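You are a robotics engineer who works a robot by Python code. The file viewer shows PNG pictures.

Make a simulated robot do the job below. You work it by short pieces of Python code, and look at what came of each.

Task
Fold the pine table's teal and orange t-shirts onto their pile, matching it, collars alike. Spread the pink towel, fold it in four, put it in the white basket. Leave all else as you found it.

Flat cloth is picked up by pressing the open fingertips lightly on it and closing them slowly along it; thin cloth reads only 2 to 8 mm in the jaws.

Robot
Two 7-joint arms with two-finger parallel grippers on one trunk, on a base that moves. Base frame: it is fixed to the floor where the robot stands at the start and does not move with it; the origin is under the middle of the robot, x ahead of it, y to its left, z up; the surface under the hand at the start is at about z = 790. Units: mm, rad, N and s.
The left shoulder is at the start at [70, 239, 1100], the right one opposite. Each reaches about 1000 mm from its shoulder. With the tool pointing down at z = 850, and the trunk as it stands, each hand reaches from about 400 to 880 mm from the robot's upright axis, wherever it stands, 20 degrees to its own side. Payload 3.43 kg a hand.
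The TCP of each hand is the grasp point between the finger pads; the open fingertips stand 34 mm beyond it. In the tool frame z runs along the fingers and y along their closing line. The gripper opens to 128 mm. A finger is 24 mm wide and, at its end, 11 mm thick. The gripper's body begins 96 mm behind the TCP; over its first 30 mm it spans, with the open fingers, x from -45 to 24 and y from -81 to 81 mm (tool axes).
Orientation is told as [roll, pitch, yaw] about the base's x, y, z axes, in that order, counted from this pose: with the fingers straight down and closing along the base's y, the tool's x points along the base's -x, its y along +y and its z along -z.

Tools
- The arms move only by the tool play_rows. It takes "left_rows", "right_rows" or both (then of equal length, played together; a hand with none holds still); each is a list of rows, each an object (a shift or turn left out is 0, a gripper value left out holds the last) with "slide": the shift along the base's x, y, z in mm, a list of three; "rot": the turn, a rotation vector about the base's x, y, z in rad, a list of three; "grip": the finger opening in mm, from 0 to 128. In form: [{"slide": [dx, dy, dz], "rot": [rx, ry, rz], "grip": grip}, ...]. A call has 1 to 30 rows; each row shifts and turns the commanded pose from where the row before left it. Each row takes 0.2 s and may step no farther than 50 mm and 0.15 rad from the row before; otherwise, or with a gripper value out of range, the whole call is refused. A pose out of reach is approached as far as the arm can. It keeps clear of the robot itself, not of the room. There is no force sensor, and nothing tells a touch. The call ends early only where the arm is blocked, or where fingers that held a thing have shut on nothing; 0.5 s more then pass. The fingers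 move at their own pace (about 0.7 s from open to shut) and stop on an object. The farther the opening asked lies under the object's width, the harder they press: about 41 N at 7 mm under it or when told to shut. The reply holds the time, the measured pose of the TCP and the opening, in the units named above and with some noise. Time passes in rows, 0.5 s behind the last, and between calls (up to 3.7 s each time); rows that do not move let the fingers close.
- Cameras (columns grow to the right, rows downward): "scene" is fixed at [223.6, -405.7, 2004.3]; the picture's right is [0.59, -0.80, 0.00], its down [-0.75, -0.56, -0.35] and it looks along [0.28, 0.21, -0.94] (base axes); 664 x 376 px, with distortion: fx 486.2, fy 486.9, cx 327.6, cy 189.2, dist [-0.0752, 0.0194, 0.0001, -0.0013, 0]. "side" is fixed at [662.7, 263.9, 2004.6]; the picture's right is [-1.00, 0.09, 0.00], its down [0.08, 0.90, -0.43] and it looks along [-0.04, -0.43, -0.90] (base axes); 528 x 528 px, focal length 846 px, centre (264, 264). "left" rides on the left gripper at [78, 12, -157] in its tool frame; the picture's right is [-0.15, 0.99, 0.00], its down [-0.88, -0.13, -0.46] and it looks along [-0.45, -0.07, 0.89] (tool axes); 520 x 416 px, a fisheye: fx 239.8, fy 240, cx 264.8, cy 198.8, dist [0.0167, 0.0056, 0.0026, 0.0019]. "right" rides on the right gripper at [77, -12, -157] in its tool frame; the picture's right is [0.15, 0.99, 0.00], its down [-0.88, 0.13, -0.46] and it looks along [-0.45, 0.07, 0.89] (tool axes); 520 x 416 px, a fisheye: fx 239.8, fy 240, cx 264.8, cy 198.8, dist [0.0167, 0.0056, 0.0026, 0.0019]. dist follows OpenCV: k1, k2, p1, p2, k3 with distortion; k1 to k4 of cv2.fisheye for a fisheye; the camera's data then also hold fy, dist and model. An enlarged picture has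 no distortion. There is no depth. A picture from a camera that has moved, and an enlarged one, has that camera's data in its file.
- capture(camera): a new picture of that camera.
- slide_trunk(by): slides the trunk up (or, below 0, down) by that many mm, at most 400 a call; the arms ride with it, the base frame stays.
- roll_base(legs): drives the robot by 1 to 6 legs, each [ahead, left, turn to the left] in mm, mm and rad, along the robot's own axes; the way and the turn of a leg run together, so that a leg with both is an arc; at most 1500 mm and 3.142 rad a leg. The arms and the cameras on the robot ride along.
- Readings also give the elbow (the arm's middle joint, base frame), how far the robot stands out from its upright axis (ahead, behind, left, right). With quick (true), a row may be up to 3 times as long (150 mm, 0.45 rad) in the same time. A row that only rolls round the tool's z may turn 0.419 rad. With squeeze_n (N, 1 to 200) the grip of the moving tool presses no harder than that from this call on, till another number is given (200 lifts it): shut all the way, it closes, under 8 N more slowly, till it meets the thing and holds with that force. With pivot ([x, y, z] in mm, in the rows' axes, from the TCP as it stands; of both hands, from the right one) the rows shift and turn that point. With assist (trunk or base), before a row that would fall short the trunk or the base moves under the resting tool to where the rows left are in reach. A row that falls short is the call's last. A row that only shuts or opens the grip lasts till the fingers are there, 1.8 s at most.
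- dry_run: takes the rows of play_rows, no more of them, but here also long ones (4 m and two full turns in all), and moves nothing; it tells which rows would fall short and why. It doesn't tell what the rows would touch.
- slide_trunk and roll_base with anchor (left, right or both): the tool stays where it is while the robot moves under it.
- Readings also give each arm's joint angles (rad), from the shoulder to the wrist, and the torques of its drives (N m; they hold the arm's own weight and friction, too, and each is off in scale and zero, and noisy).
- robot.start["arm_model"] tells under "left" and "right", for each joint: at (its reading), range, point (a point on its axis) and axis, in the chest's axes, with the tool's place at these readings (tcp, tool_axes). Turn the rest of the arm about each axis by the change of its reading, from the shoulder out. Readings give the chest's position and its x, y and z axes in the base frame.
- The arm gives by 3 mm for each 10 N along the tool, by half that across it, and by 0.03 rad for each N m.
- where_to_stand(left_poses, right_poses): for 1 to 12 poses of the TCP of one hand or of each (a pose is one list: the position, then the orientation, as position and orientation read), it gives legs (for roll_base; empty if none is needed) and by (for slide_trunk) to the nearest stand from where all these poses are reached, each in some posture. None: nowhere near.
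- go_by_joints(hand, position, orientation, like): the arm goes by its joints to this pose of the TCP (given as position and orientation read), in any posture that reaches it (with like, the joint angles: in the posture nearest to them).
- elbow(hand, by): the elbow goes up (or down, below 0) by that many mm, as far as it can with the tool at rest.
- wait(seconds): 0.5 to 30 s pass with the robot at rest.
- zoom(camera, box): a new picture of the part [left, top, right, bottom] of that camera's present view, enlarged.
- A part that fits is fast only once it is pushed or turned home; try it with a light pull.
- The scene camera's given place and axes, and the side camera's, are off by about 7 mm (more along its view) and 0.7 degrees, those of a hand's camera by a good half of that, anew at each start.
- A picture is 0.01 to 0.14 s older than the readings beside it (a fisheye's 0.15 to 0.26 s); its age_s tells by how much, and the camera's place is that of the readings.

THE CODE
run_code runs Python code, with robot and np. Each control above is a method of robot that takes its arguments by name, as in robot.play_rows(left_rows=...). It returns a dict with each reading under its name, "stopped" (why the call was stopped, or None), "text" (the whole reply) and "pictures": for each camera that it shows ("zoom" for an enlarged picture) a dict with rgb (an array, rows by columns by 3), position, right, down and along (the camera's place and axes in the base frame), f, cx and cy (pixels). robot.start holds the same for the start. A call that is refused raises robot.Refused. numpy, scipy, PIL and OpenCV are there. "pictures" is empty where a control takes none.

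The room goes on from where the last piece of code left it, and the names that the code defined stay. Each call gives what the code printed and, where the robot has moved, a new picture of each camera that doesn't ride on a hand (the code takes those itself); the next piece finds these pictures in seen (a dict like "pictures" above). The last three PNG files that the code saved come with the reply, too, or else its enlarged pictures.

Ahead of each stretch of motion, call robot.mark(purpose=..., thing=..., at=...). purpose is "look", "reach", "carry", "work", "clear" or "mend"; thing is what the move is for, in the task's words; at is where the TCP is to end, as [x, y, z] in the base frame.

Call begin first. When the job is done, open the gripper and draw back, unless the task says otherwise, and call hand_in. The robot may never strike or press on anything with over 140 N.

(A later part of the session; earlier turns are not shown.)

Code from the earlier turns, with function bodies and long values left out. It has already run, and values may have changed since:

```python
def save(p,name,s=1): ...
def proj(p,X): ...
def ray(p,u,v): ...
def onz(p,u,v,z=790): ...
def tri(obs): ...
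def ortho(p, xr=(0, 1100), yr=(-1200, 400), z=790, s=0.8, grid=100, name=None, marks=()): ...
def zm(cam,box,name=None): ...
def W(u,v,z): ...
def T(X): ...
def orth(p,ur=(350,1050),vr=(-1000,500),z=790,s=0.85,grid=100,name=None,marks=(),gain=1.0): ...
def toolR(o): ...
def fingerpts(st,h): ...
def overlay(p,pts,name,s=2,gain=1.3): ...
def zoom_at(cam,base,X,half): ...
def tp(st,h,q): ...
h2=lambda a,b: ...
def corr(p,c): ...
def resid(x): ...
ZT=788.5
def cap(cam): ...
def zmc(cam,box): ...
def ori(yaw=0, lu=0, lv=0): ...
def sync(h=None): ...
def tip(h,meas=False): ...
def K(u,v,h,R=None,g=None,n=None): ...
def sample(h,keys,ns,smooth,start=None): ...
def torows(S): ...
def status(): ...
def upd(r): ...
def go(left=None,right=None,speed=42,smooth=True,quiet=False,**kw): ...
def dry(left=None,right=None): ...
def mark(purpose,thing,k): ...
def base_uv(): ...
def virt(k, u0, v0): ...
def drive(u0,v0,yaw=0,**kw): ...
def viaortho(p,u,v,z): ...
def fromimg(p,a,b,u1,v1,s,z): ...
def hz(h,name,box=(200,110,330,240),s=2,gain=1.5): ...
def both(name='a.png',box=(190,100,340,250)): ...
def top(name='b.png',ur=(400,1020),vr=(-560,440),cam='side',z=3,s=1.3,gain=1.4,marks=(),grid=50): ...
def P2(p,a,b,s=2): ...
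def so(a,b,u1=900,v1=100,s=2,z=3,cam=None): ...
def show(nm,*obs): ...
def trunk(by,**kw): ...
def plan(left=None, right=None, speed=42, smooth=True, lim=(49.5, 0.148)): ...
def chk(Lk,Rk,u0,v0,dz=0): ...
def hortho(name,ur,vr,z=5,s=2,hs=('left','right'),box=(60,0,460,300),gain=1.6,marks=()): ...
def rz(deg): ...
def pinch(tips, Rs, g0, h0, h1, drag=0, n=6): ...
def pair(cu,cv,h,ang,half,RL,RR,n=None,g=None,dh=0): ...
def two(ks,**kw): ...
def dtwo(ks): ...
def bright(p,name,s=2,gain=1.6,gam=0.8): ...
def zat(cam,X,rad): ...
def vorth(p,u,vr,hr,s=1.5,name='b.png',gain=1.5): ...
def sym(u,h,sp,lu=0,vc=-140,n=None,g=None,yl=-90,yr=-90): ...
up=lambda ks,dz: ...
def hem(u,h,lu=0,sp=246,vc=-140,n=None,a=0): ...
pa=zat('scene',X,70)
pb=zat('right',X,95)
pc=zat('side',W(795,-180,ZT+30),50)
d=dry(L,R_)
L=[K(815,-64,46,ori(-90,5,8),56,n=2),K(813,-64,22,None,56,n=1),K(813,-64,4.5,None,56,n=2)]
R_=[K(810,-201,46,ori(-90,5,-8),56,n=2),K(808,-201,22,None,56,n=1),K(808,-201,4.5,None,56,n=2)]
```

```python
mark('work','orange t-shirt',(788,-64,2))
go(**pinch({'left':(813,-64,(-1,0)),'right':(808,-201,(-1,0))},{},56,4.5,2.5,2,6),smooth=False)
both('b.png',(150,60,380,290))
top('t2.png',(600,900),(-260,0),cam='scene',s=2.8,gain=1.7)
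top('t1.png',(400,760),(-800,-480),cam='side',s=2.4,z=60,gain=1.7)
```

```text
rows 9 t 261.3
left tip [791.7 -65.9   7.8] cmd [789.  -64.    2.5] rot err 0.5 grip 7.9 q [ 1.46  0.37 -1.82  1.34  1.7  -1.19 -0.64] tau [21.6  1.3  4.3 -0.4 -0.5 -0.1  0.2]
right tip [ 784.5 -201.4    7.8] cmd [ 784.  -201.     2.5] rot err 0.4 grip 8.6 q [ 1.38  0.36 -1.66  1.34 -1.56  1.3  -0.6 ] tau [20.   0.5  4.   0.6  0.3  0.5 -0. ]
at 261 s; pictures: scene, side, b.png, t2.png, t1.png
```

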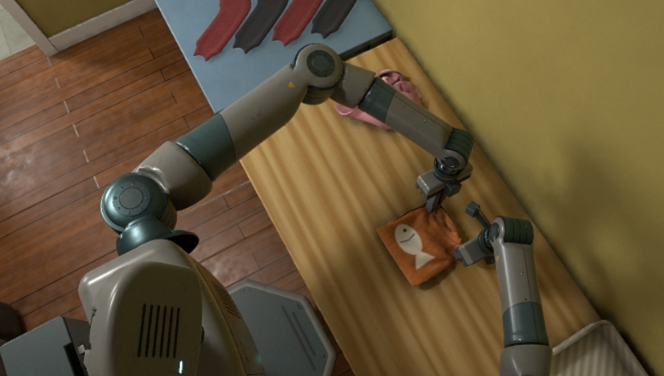

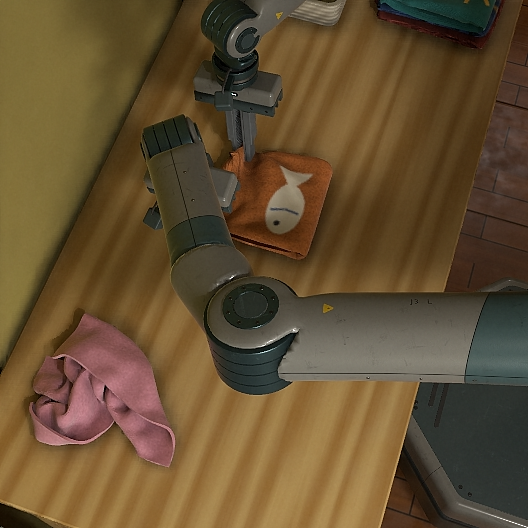

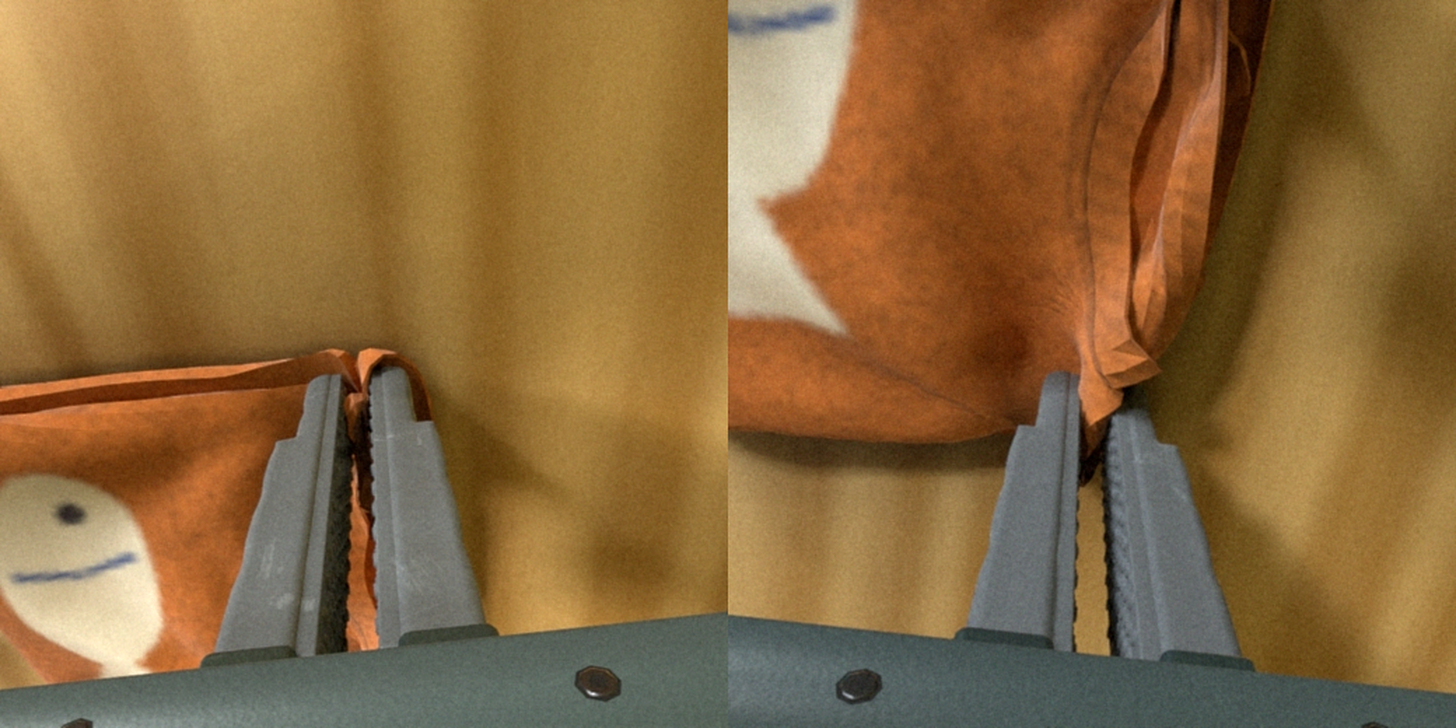

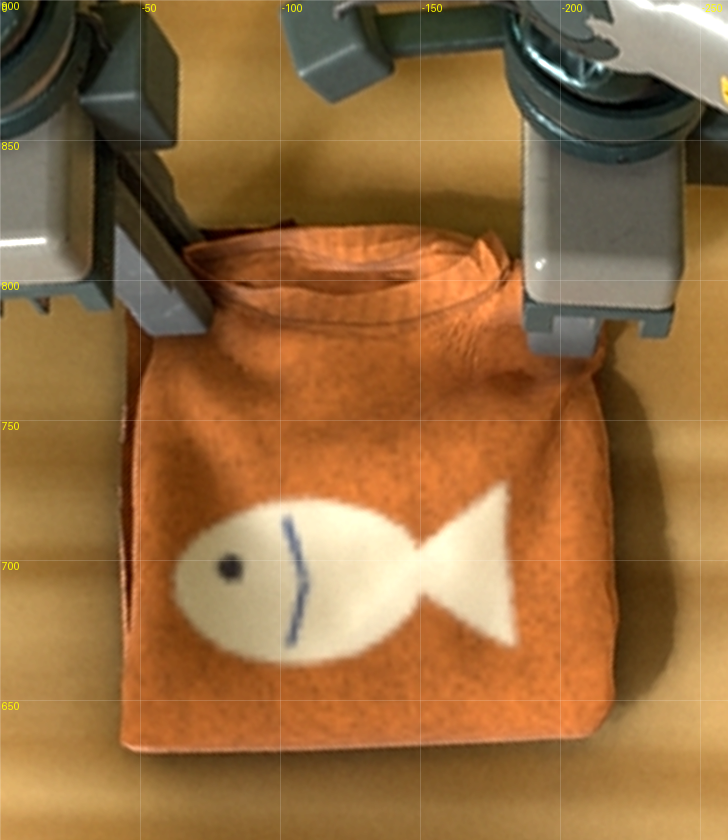

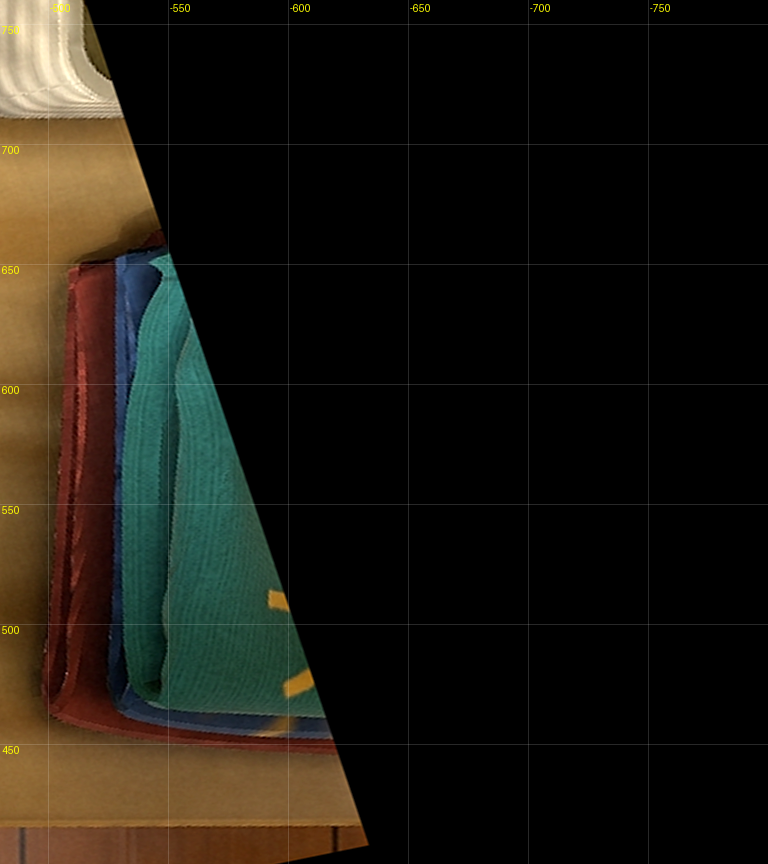

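```python
mark('carry','orange t-shirt',(617,-573,82))
L=[K(782,-64,45,ori(-90,5,8)),K(750,-64,105,ori(-90,8,8))]
R_=[K(777,-201,45,ori(-90,5,-8)),K(747,-201,105,ori(-90,8,-8))]
go(L,R_)
both('b.png',(110,30,420,340))
p=zat('scene',W(720,-130,ZT+50),150);bright(p,'a.png',1.5,1.7)
p=zat('side',W(720,-130,ZT+50),150);bright(p,'c.png',1.5,1.7)
```

```text
rows 4 t 263.7
left tip [751.4 -65.  104.7] cmd [750. -64. 105.] rot err 0.1 grip 6.8 q [ 1.6   0.44 -1.78  1.52  1.8  -1.31 -0.53] tau [26.7  0.4  8.4 -1.7 -0.4  0.8  0.3]
right tip [ 747.  -202.   104.7] cmd [ 747. -201.  105.] rot err 0.3 grip 7.9 q [ 1.5   0.42 -1.61  1.52 -1.45  1.44 -0.48] tau [25.8 -0.1  8.9 -0.5  0.3 -0.  -0. ]
at 266 s; pictures: scene, side, b.png, a.png, c.png
```

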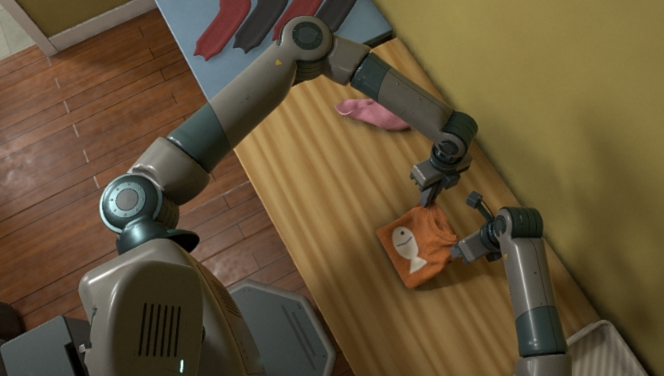

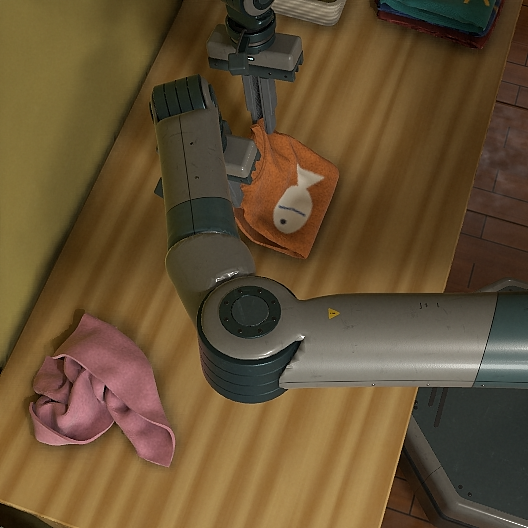

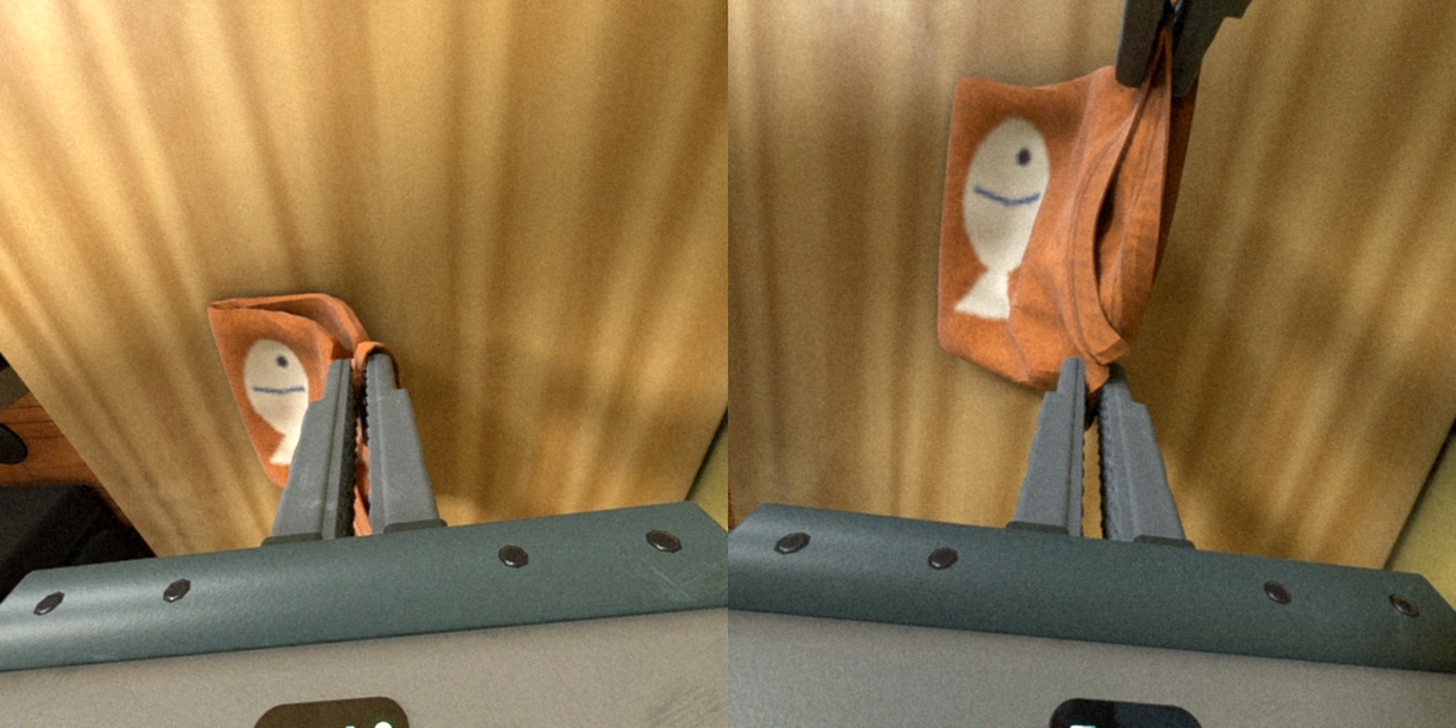

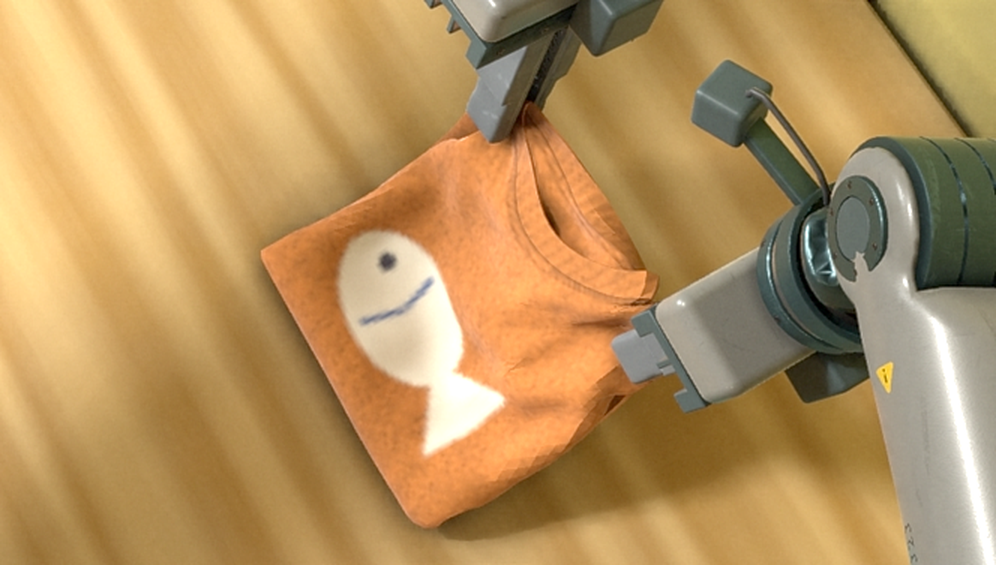

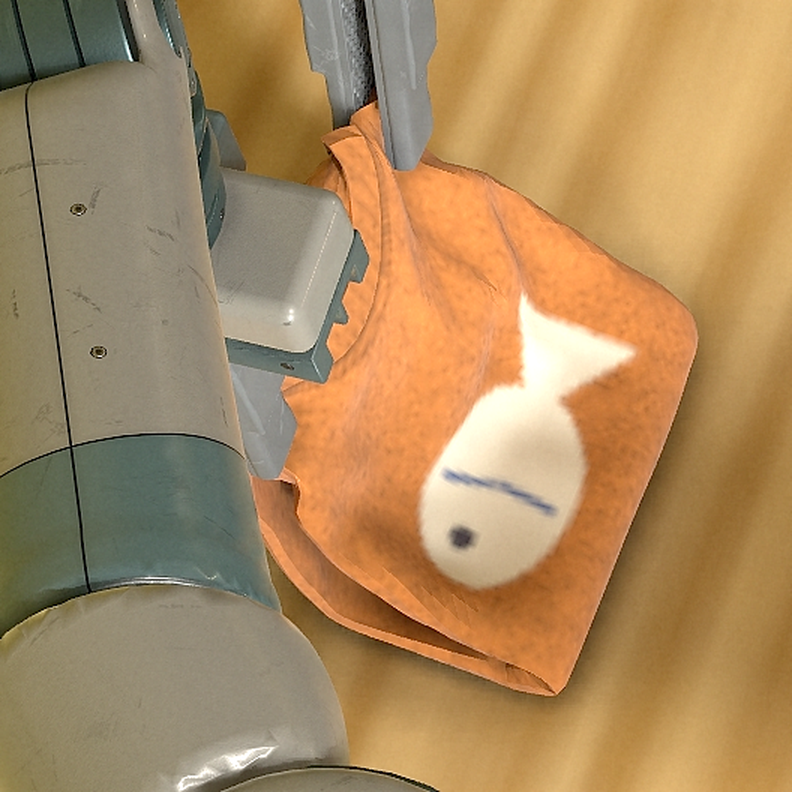

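```python
print(base_uv())
def pk(u,vc,h,lu=8,n=None,g=None,du=2): return (K(u+du,vc+68.5,h,ori(-90,lu,8),g,n),K(u-du,vc-68.5,h,ori(-90,lu,-8),g,n))
ks=[pk(690,-140,190),pk(600,-205,255),pk(520,-272,275)]
d=dtwo(ks); assert d['text'].startswith('every')
two(ks)
drive(127,-510)
pl=cap('left');pr=cap('right');bright(pl,'a.png',1.8,1.5);bright(pr,'b.png',1.8,1.5)
```

```text
(array([ 126.863, -141.972]), np.float64(-0.05070629305998414))
every row is in reach
rows 10 t 268.9
left tip [ 523.3 -205.   274. ] cmd [ 522.  -203.5  275. ] rot err 0.1 grip 6.8 q [ 1.91  0.24 -1.62  2.05  1.99 -1.29  0.2 ] tau [22.6  2.5  8.9 -3.8 -0.4  0.9  0.2]
right tip [ 518.2 -342.2  274.2] cmd [ 518.  -340.5  275. ] rot err 0.2 grip 7.9 q [ 1.78  0.92 -1.45  2.33 -1.13  1.57 -0.13] tau [16.5 -2.7  6.9 -2.9  0.2 -0.2  0. ]
leg [   0.3   -368.028    0.001] stopped None base (array([ 129.445, -507.823]), np.float64(0.23577260450542772))
left tip [ 523.9 -568.1  274.8] cmd [ 523.9 -568.1  274.8] rot err 0.0 grip 6.8 q [ 1.91  0.24 -1.61  2.05  1.99 -1.29  0.2 ] tau [21.2  2.1  8.  -4.  -0.4  0.9  0.3]
right tip [ 518.9 -705.4  274.5] cmd [ 518.9 -705.4  274.5] rot err 0.0 grip 7.9 q [ 1.78  0.92 -1.45  2.33 -1.13  1.57 -0.13] tau [17.  -1.8  6.8 -3.2  0.2 -0.1 -0.1]
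at 272 s; pictures: scene, side, a.png, b.png
```

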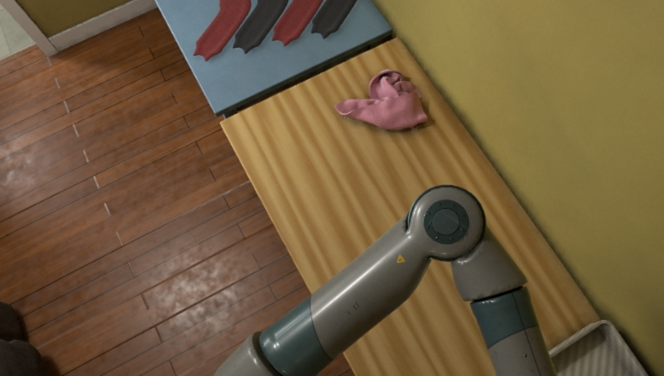

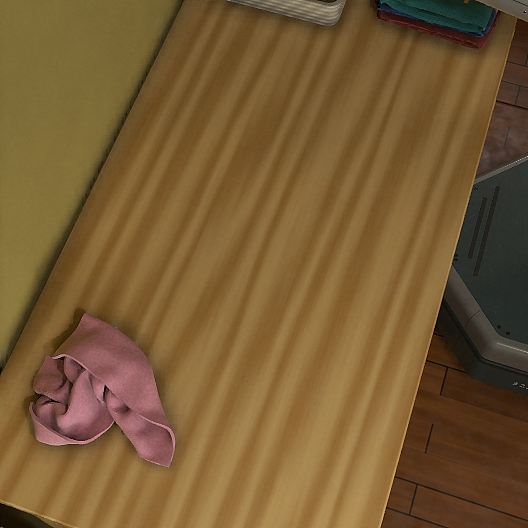

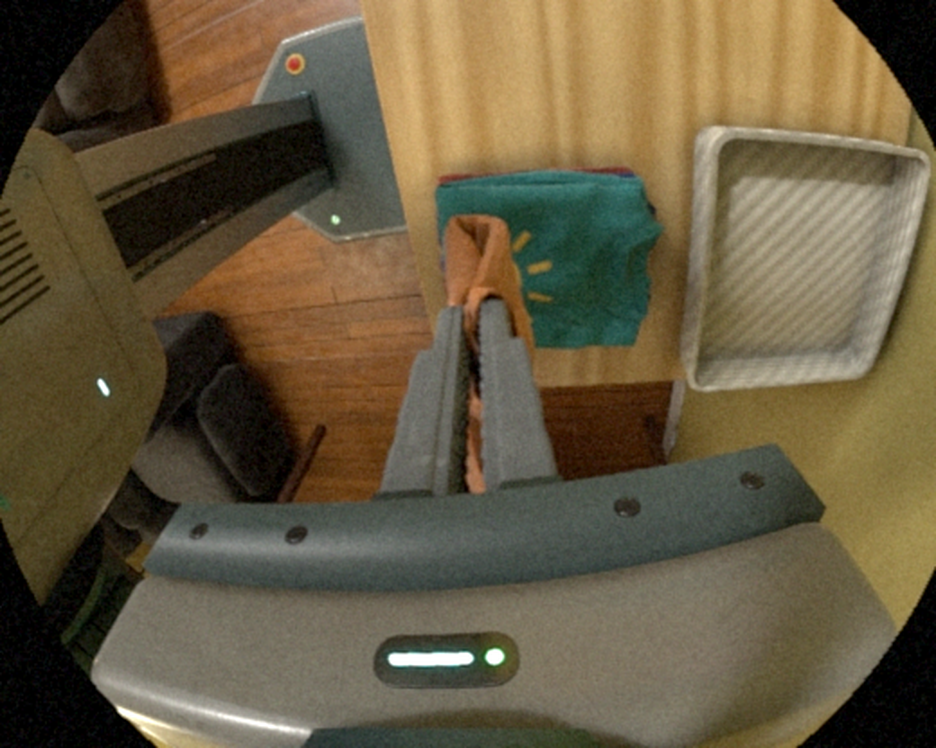

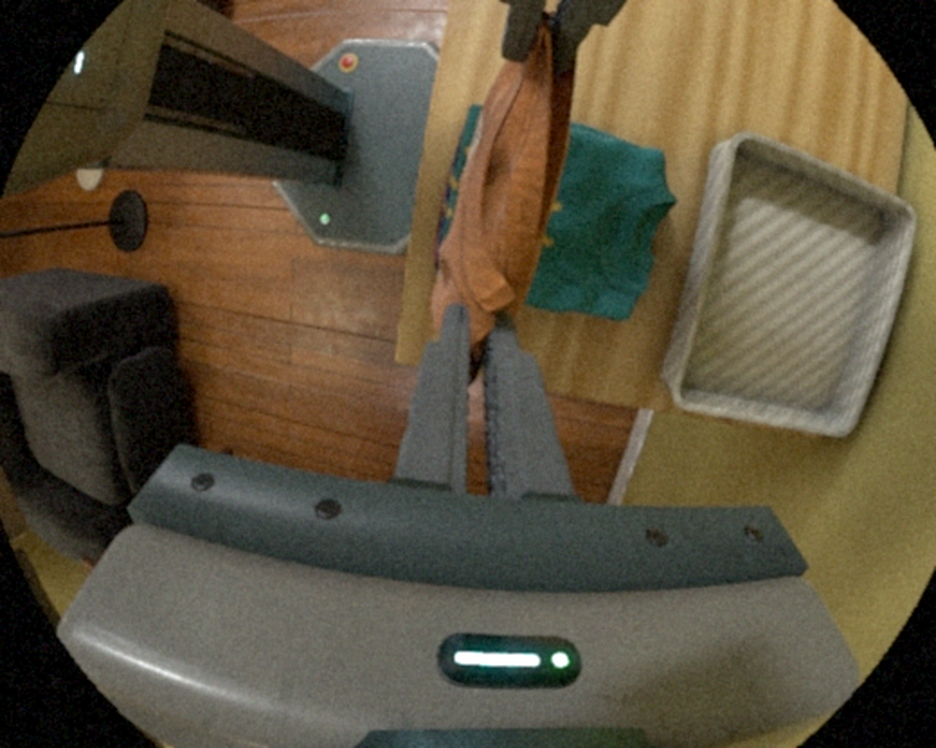

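```python
hortho('c.png',(400,740),(-790,-490),z=58,s=2.4,hs=('left','right'),box=(180,30,420,260))
pl=zmc('left',(220,70,330,180));bright(pl,'a.png',1.4,1.8)
try:
    ps=zmc('side',(350,0,528,70));bright(ps,'b.png',2,1.8)
except Exception as e: print(e)
```

```text
at 272 s; pictures: c.png, a.png, b.png
```

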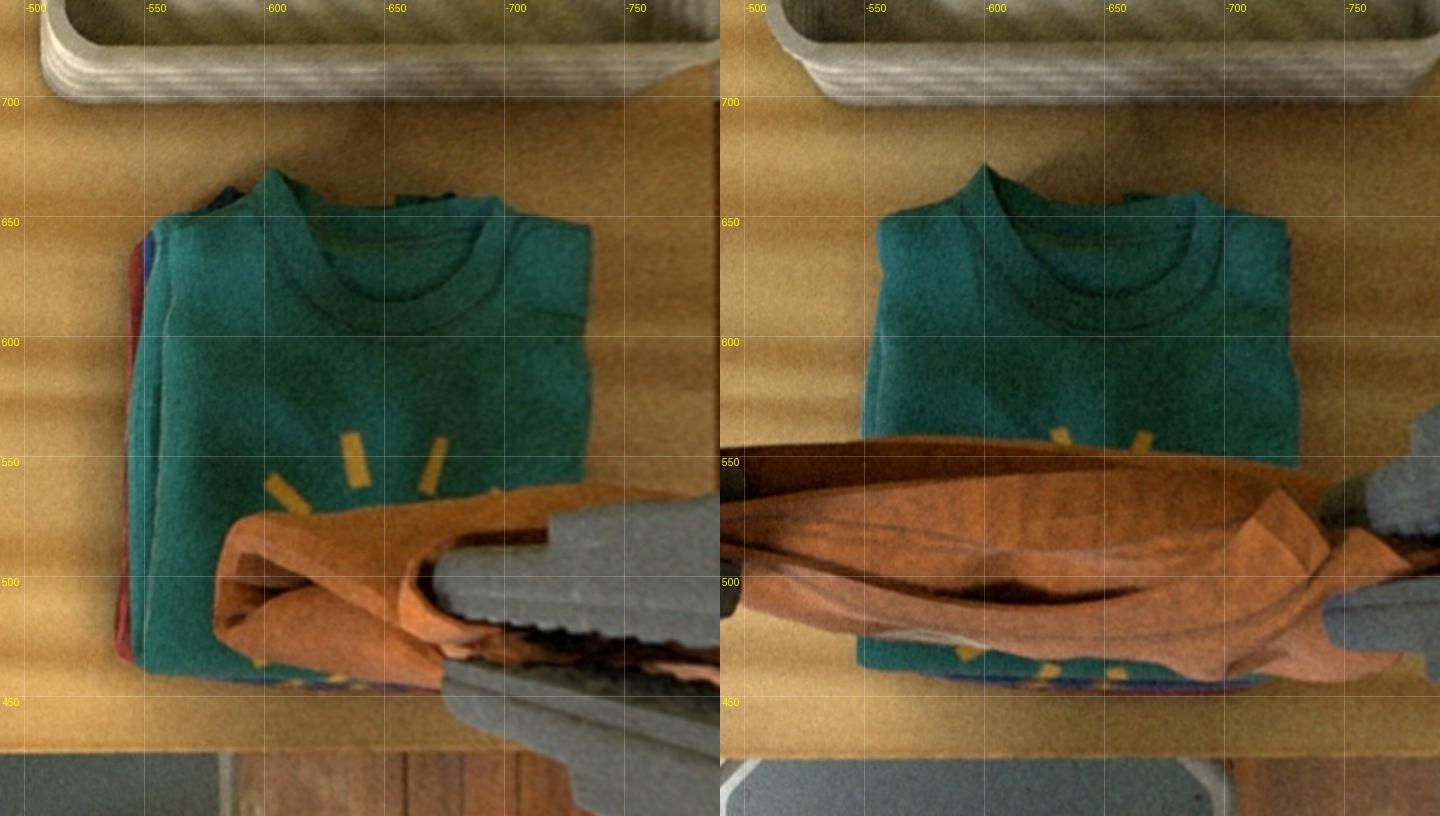

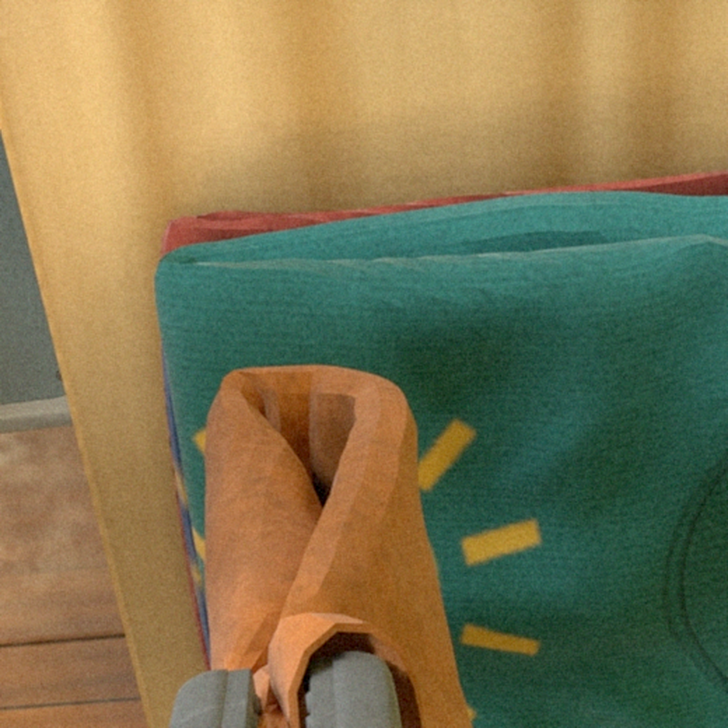

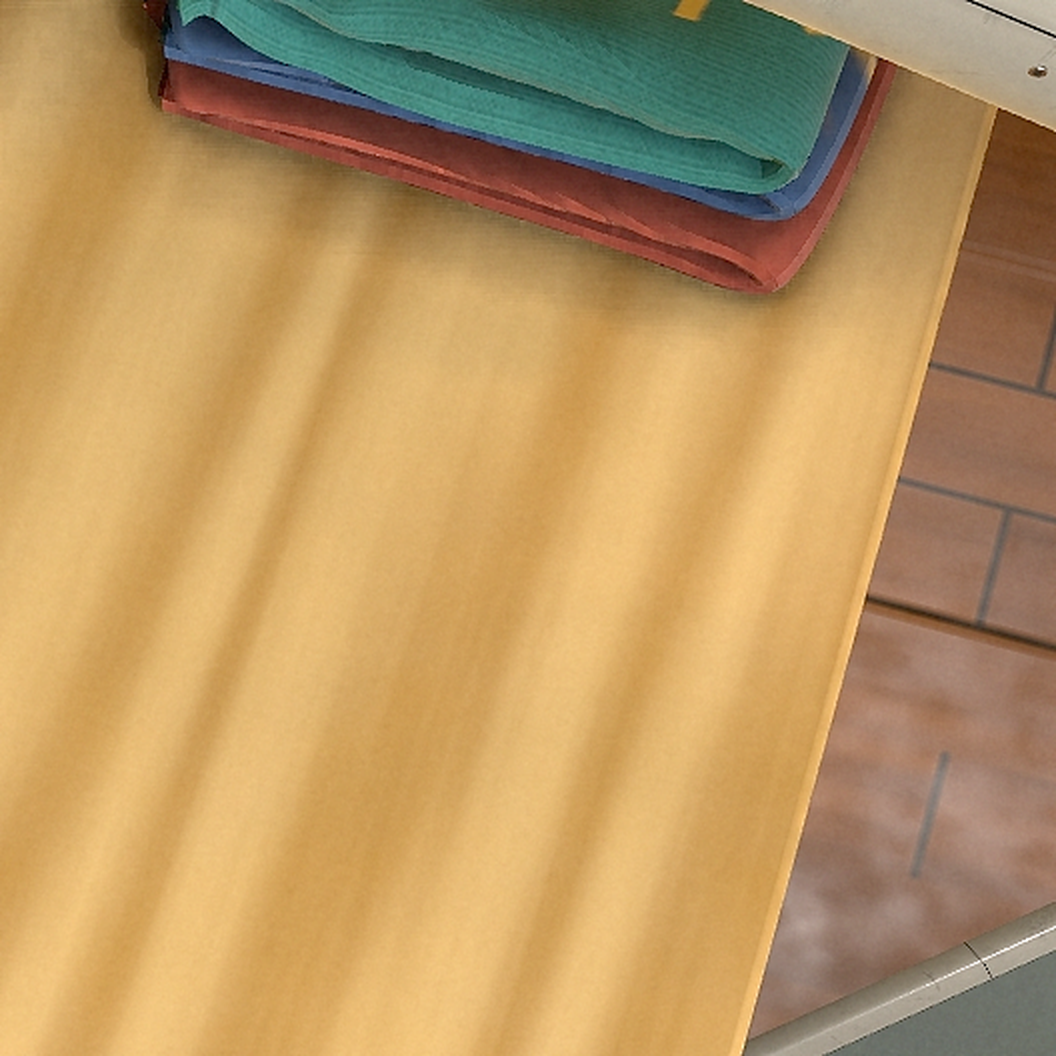

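```python
print(T(pl['position'])-[0,0,ZT])
for px in [(235,372),(310,366),(395,385),(207,440)]:
    print(px,[np.round(T(onz(*P2(pl,*px,1.4),ZT+h))[:2]) for h in (110,125,150)])
```

```text
[ 559.305 -466.854  444.799]
(235, 372) [array([ 488., -565.]), array([ 492., -560.]), array([ 497., -553.])]
(310, 366) [array([ 507., -565.]), array([ 509., -561.]), array([ 513., -553.])]
(395, 385) [array([ 527., -572.]), array([ 528., -567.]), array([ 531., -559.])]
(207, 440) [array([ 478., -581.]), array([ 482., -576.]), array([ 488., -567.])]
at 272 s; pictures: none, as the robot has not moved
```

```python
def pk2(u,vc,h,lu=8,n=None,g=None,du=2,dh=0): return (K(u+du,vc+68.5,h+dh,ori(-90,lu,8),g,n),K(u-du,vc-68.5,h-dh,ori(-90,lu,-8),g,n))
ks=[pk2(476,-633,238,du=0,dh=4)]
d=dtwo(ks+[pk2(540,-638,190),pk2(611,-642,86,du=5)]); assert d['text'].startswith('every')
two(ks)
hortho('c.png',(400,740),(-790,-490),z=66,s=2.4,hs=('left','right'),box=(180,30,420,260))
pl=zmc('left',(210,70,330,190));bright(pl,'a.png',1.4,1.8)
ps=zmc('side',(370,0,510,70));bright(ps,'b.png',1.5,1.8)
```

```text
every row is in reach
rows 2 t 273.5
left tip [ 476.2 -564.9  242. ] cmd [ 476.  -564.5  242. ] rot err 0.4 grip 6.8 q [ 1.89  0.22 -1.64  2.2   1.9  -1.21  0.36] tau [19.9  1.8  8.3 -3.1 -0.4  1.   0.2]
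right tip [ 476.1 -701.5  233.8] cmd [ 476.  -701.5  234. ] rot err 0.2 grip 7.9 q [ 1.71  0.94 -1.47  2.49 -1.22  1.5  -0.01] tau [15.2 -0.9  6.2 -2.4  0.2 -0.2 -0. ]
at 275 s; pictures: scene, side, c.png, a.png, b.png
```

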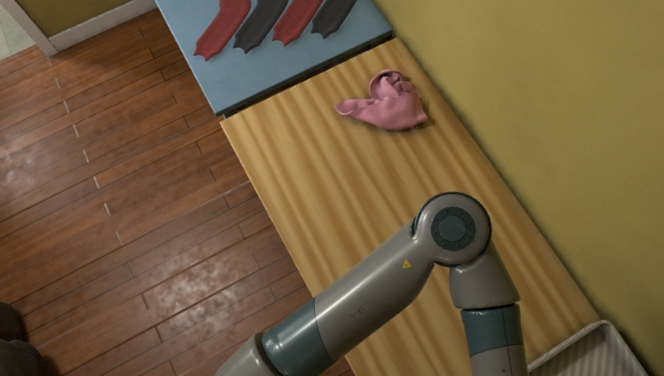

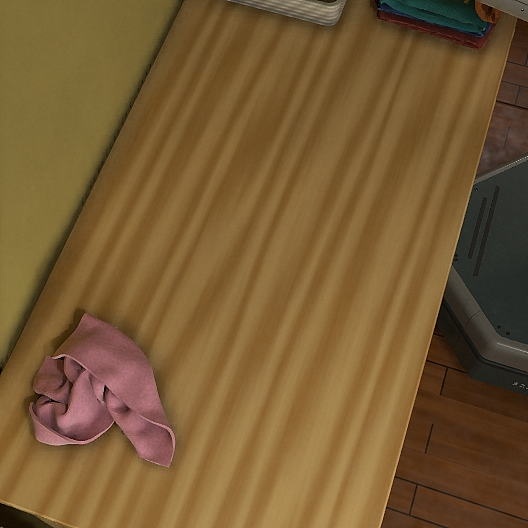

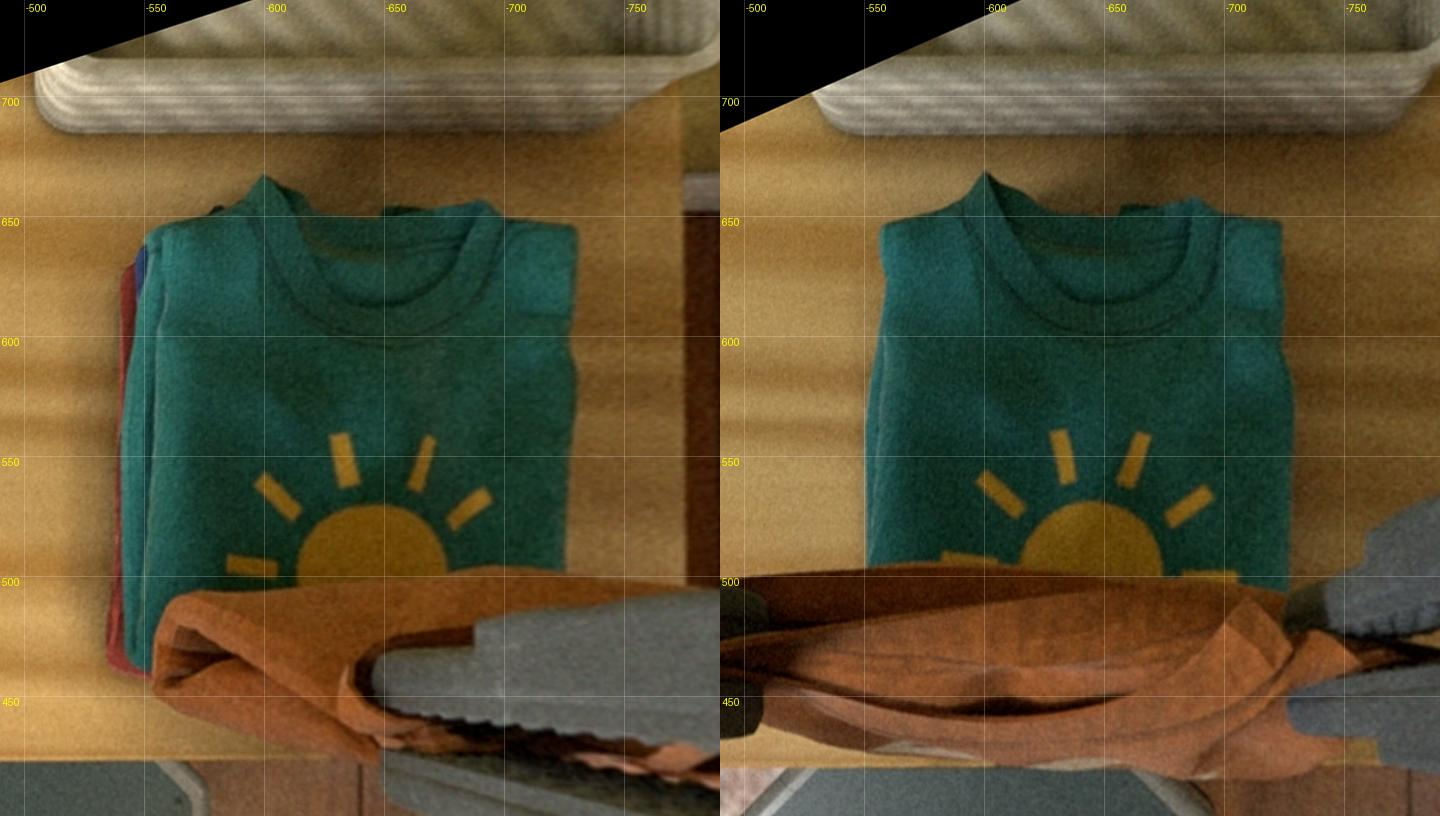

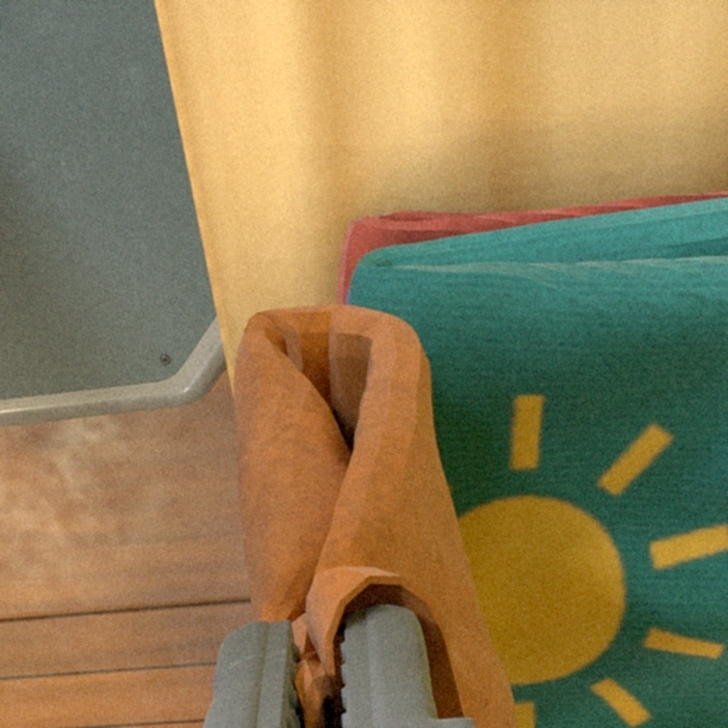

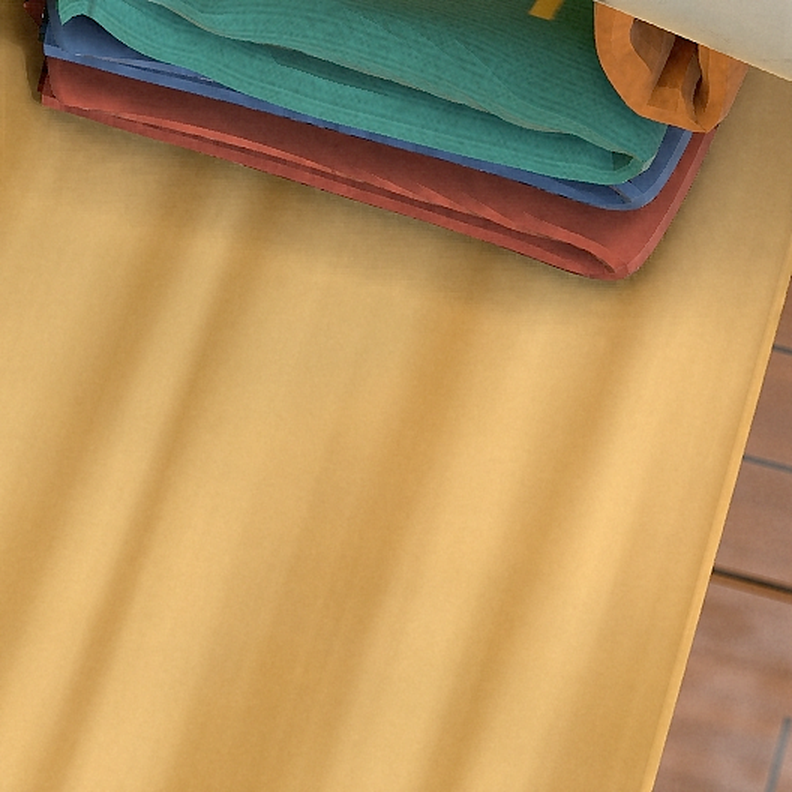

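```python
show('orange low corner',P2(pl,258,313,1.4),P2(ps,706,130,1.5))
show('orange mid',P2(pl,333,308,1.4),P2(ps,655,122,1.5))
show('teal corner',P2(pl,368,255,1.4),P2(ps,638,178,1.5))
show('red corner',P2(pl,356,220,1.4),P2(ps,626,278,1.5))
```

```text
orange low corner [ 445.7 -548.8   80.8] [array([18.9, -9.4]), array([17. , -2.4])]
orange mid [ 462.2 -552.9   72.7] [array([14.8, -5.9]), array([12.9, -0.6])]
teal corner [ 466.  -546.9   52.1] [array([ 3.5, -1.2]), array([2.8, 0.1])]
red corner [ 458.8 -546.7    8. ] [array([ 5. , -1.7]), array([4.5, 0.1])]
at 275 s; pictures: none, as the robot has not moved
```

```python
ks=[pk2(486,-634,226,du=0,dh=4),pk2(532,-637,192,9,du=2,dh=3),pk2(583,-641,142,12,du=4,dh=2),pk2(609,-643,92,14,du=4.5)]
d=dtwo(ks); assert d['text'].startswith('every')
two(ks,speed=32)
hortho('c.png',(400,740),(-790,-490),z=80,s=2.4,hs=('left','right'),box=(60,0,460,330))
both('a.png',(110,30,420,340))
ps=zmc('side',(370,0,510,70));bright(ps,'b.png',1.5,1.8)
```

```text
every row is in reach
rows 8 t 277.8
left tip [ 614.4 -574.6   91.5] cmd [ 613.5 -574.5   92. ] rot err 0.2 grip 6.8 q [ 1.59  0.2  -1.8   1.72  1.82 -1.23 -0.13] tau [25.   1.6  9.  -1.4 -0.3  0.8  0.2]
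right tip [ 605.2 -710.3   91.4] cmd [ 604.5 -711.5   92. ] rot err 0.1 grip 7.9 q [ 1.44  0.84 -1.62  2.   -1.43  1.44 -0.43] tau [19.6  1.2  8.3 -0.1  0.4  0.  -0.1]
at 278 s; pictures: scene, side, c.png, a.png, b.png
```

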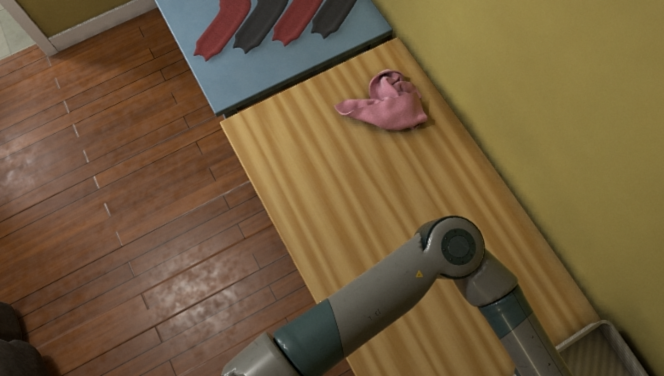

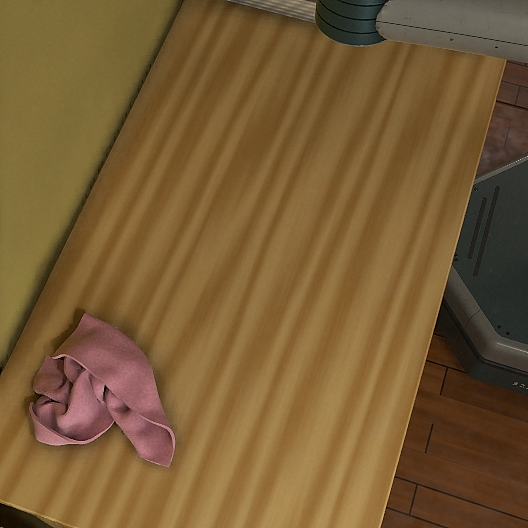

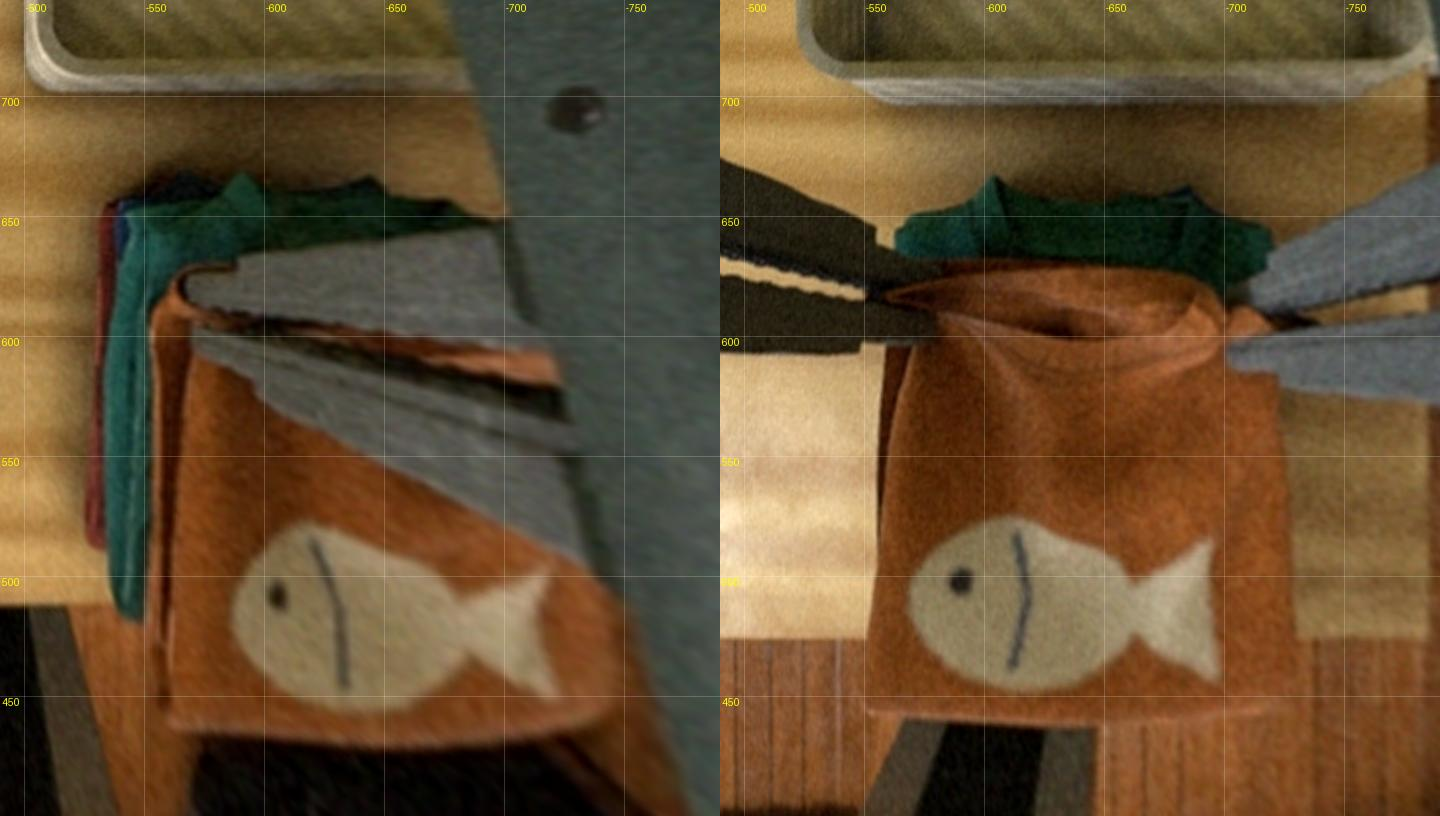

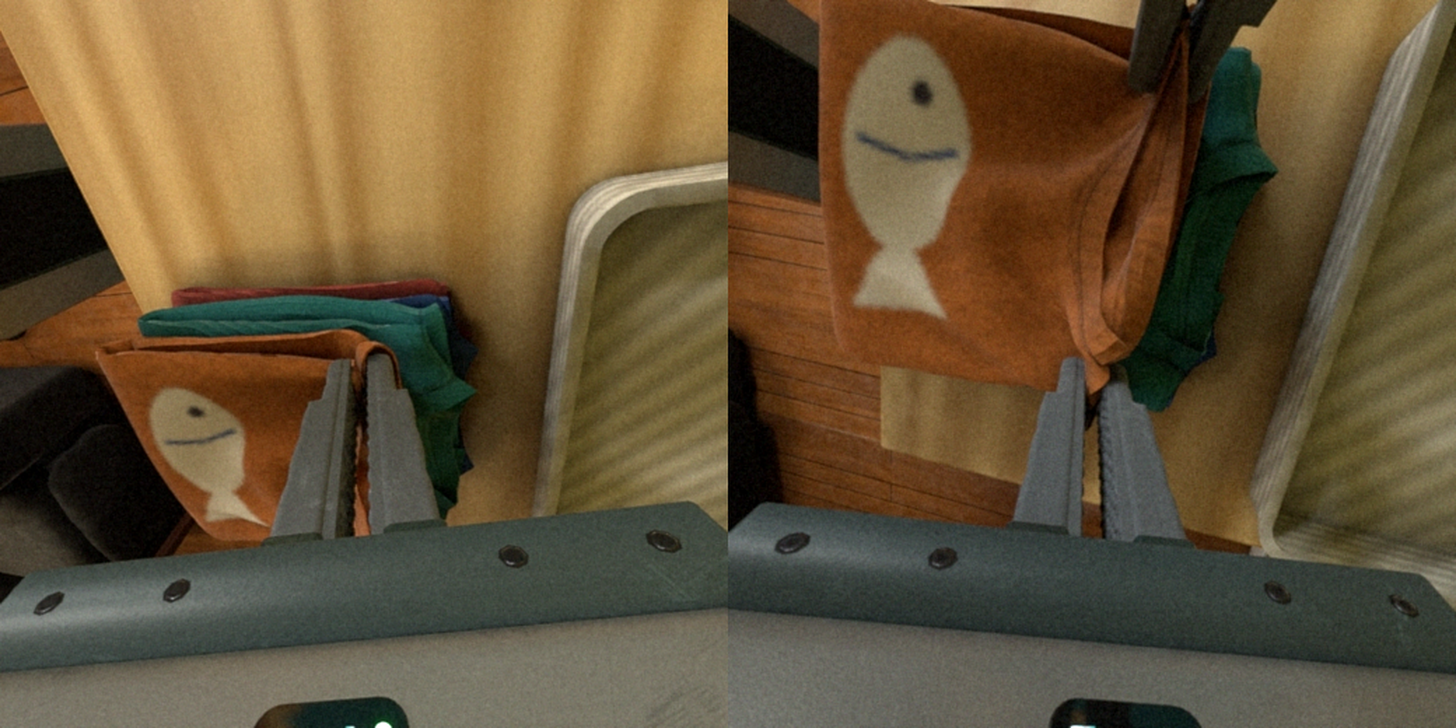

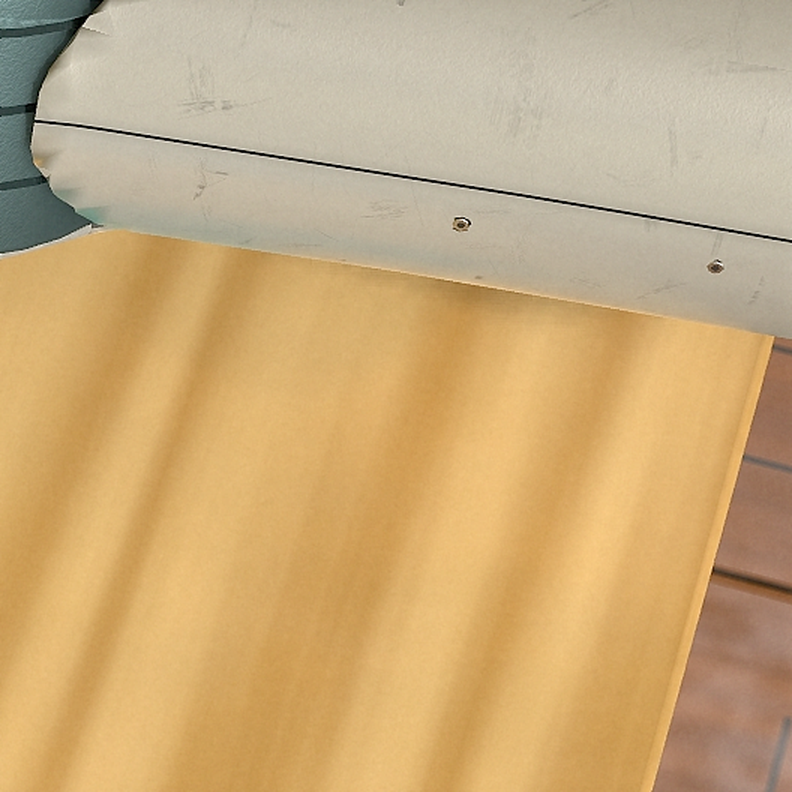

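```python
mark('clear','orange t-shirt',(650,-574,170))
ks=[pk2(611,-643,88,14,n=1,du=4.5),pk2(631,-643,88,12,n=4,g=50,du=4.5),pk2(633,-643,89,12,n=1,g=50,du=4.5),pk2(645,-643,115,10,n=2,g=50,du=4.5),pk2(640,-640,190,6,n=2,g=50,du=4.5)]
d=dtwo(ks); assert d['text'].startswith('every')
two(ks,smooth=False)
hortho('c.png',(400,740),(-790,-490),z=85,s=2.4,hs=('left','right'),box=(60,0,460,330))
both('a.png',(110,30,420,340))
```

```text
every row is in reach
rows 10 t 281.1
left tip [ 645.  -570.9  189.7] cmd [ 644.5 -571.5  190. ] rot err 0.1 grip 50.4 q [ 1.76  0.22 -1.74  1.76  1.85 -1.28 -0.09] tau [24.9  1.2  9.2 -2.6 -0.3  0.8  0.3]
right tip [ 636.1 -706.8  190. ] cmd [ 635.5 -708.5  190. ] rot err 0.1 grip 49.7 q [ 1.62  0.85 -1.55  2.04 -1.37  1.51 -0.38] tau [20.2 -0.9  8.5 -0.9  0.3 -0.1  0. ]
at 281 s; pictures: scene, side, c.png, a.png
```

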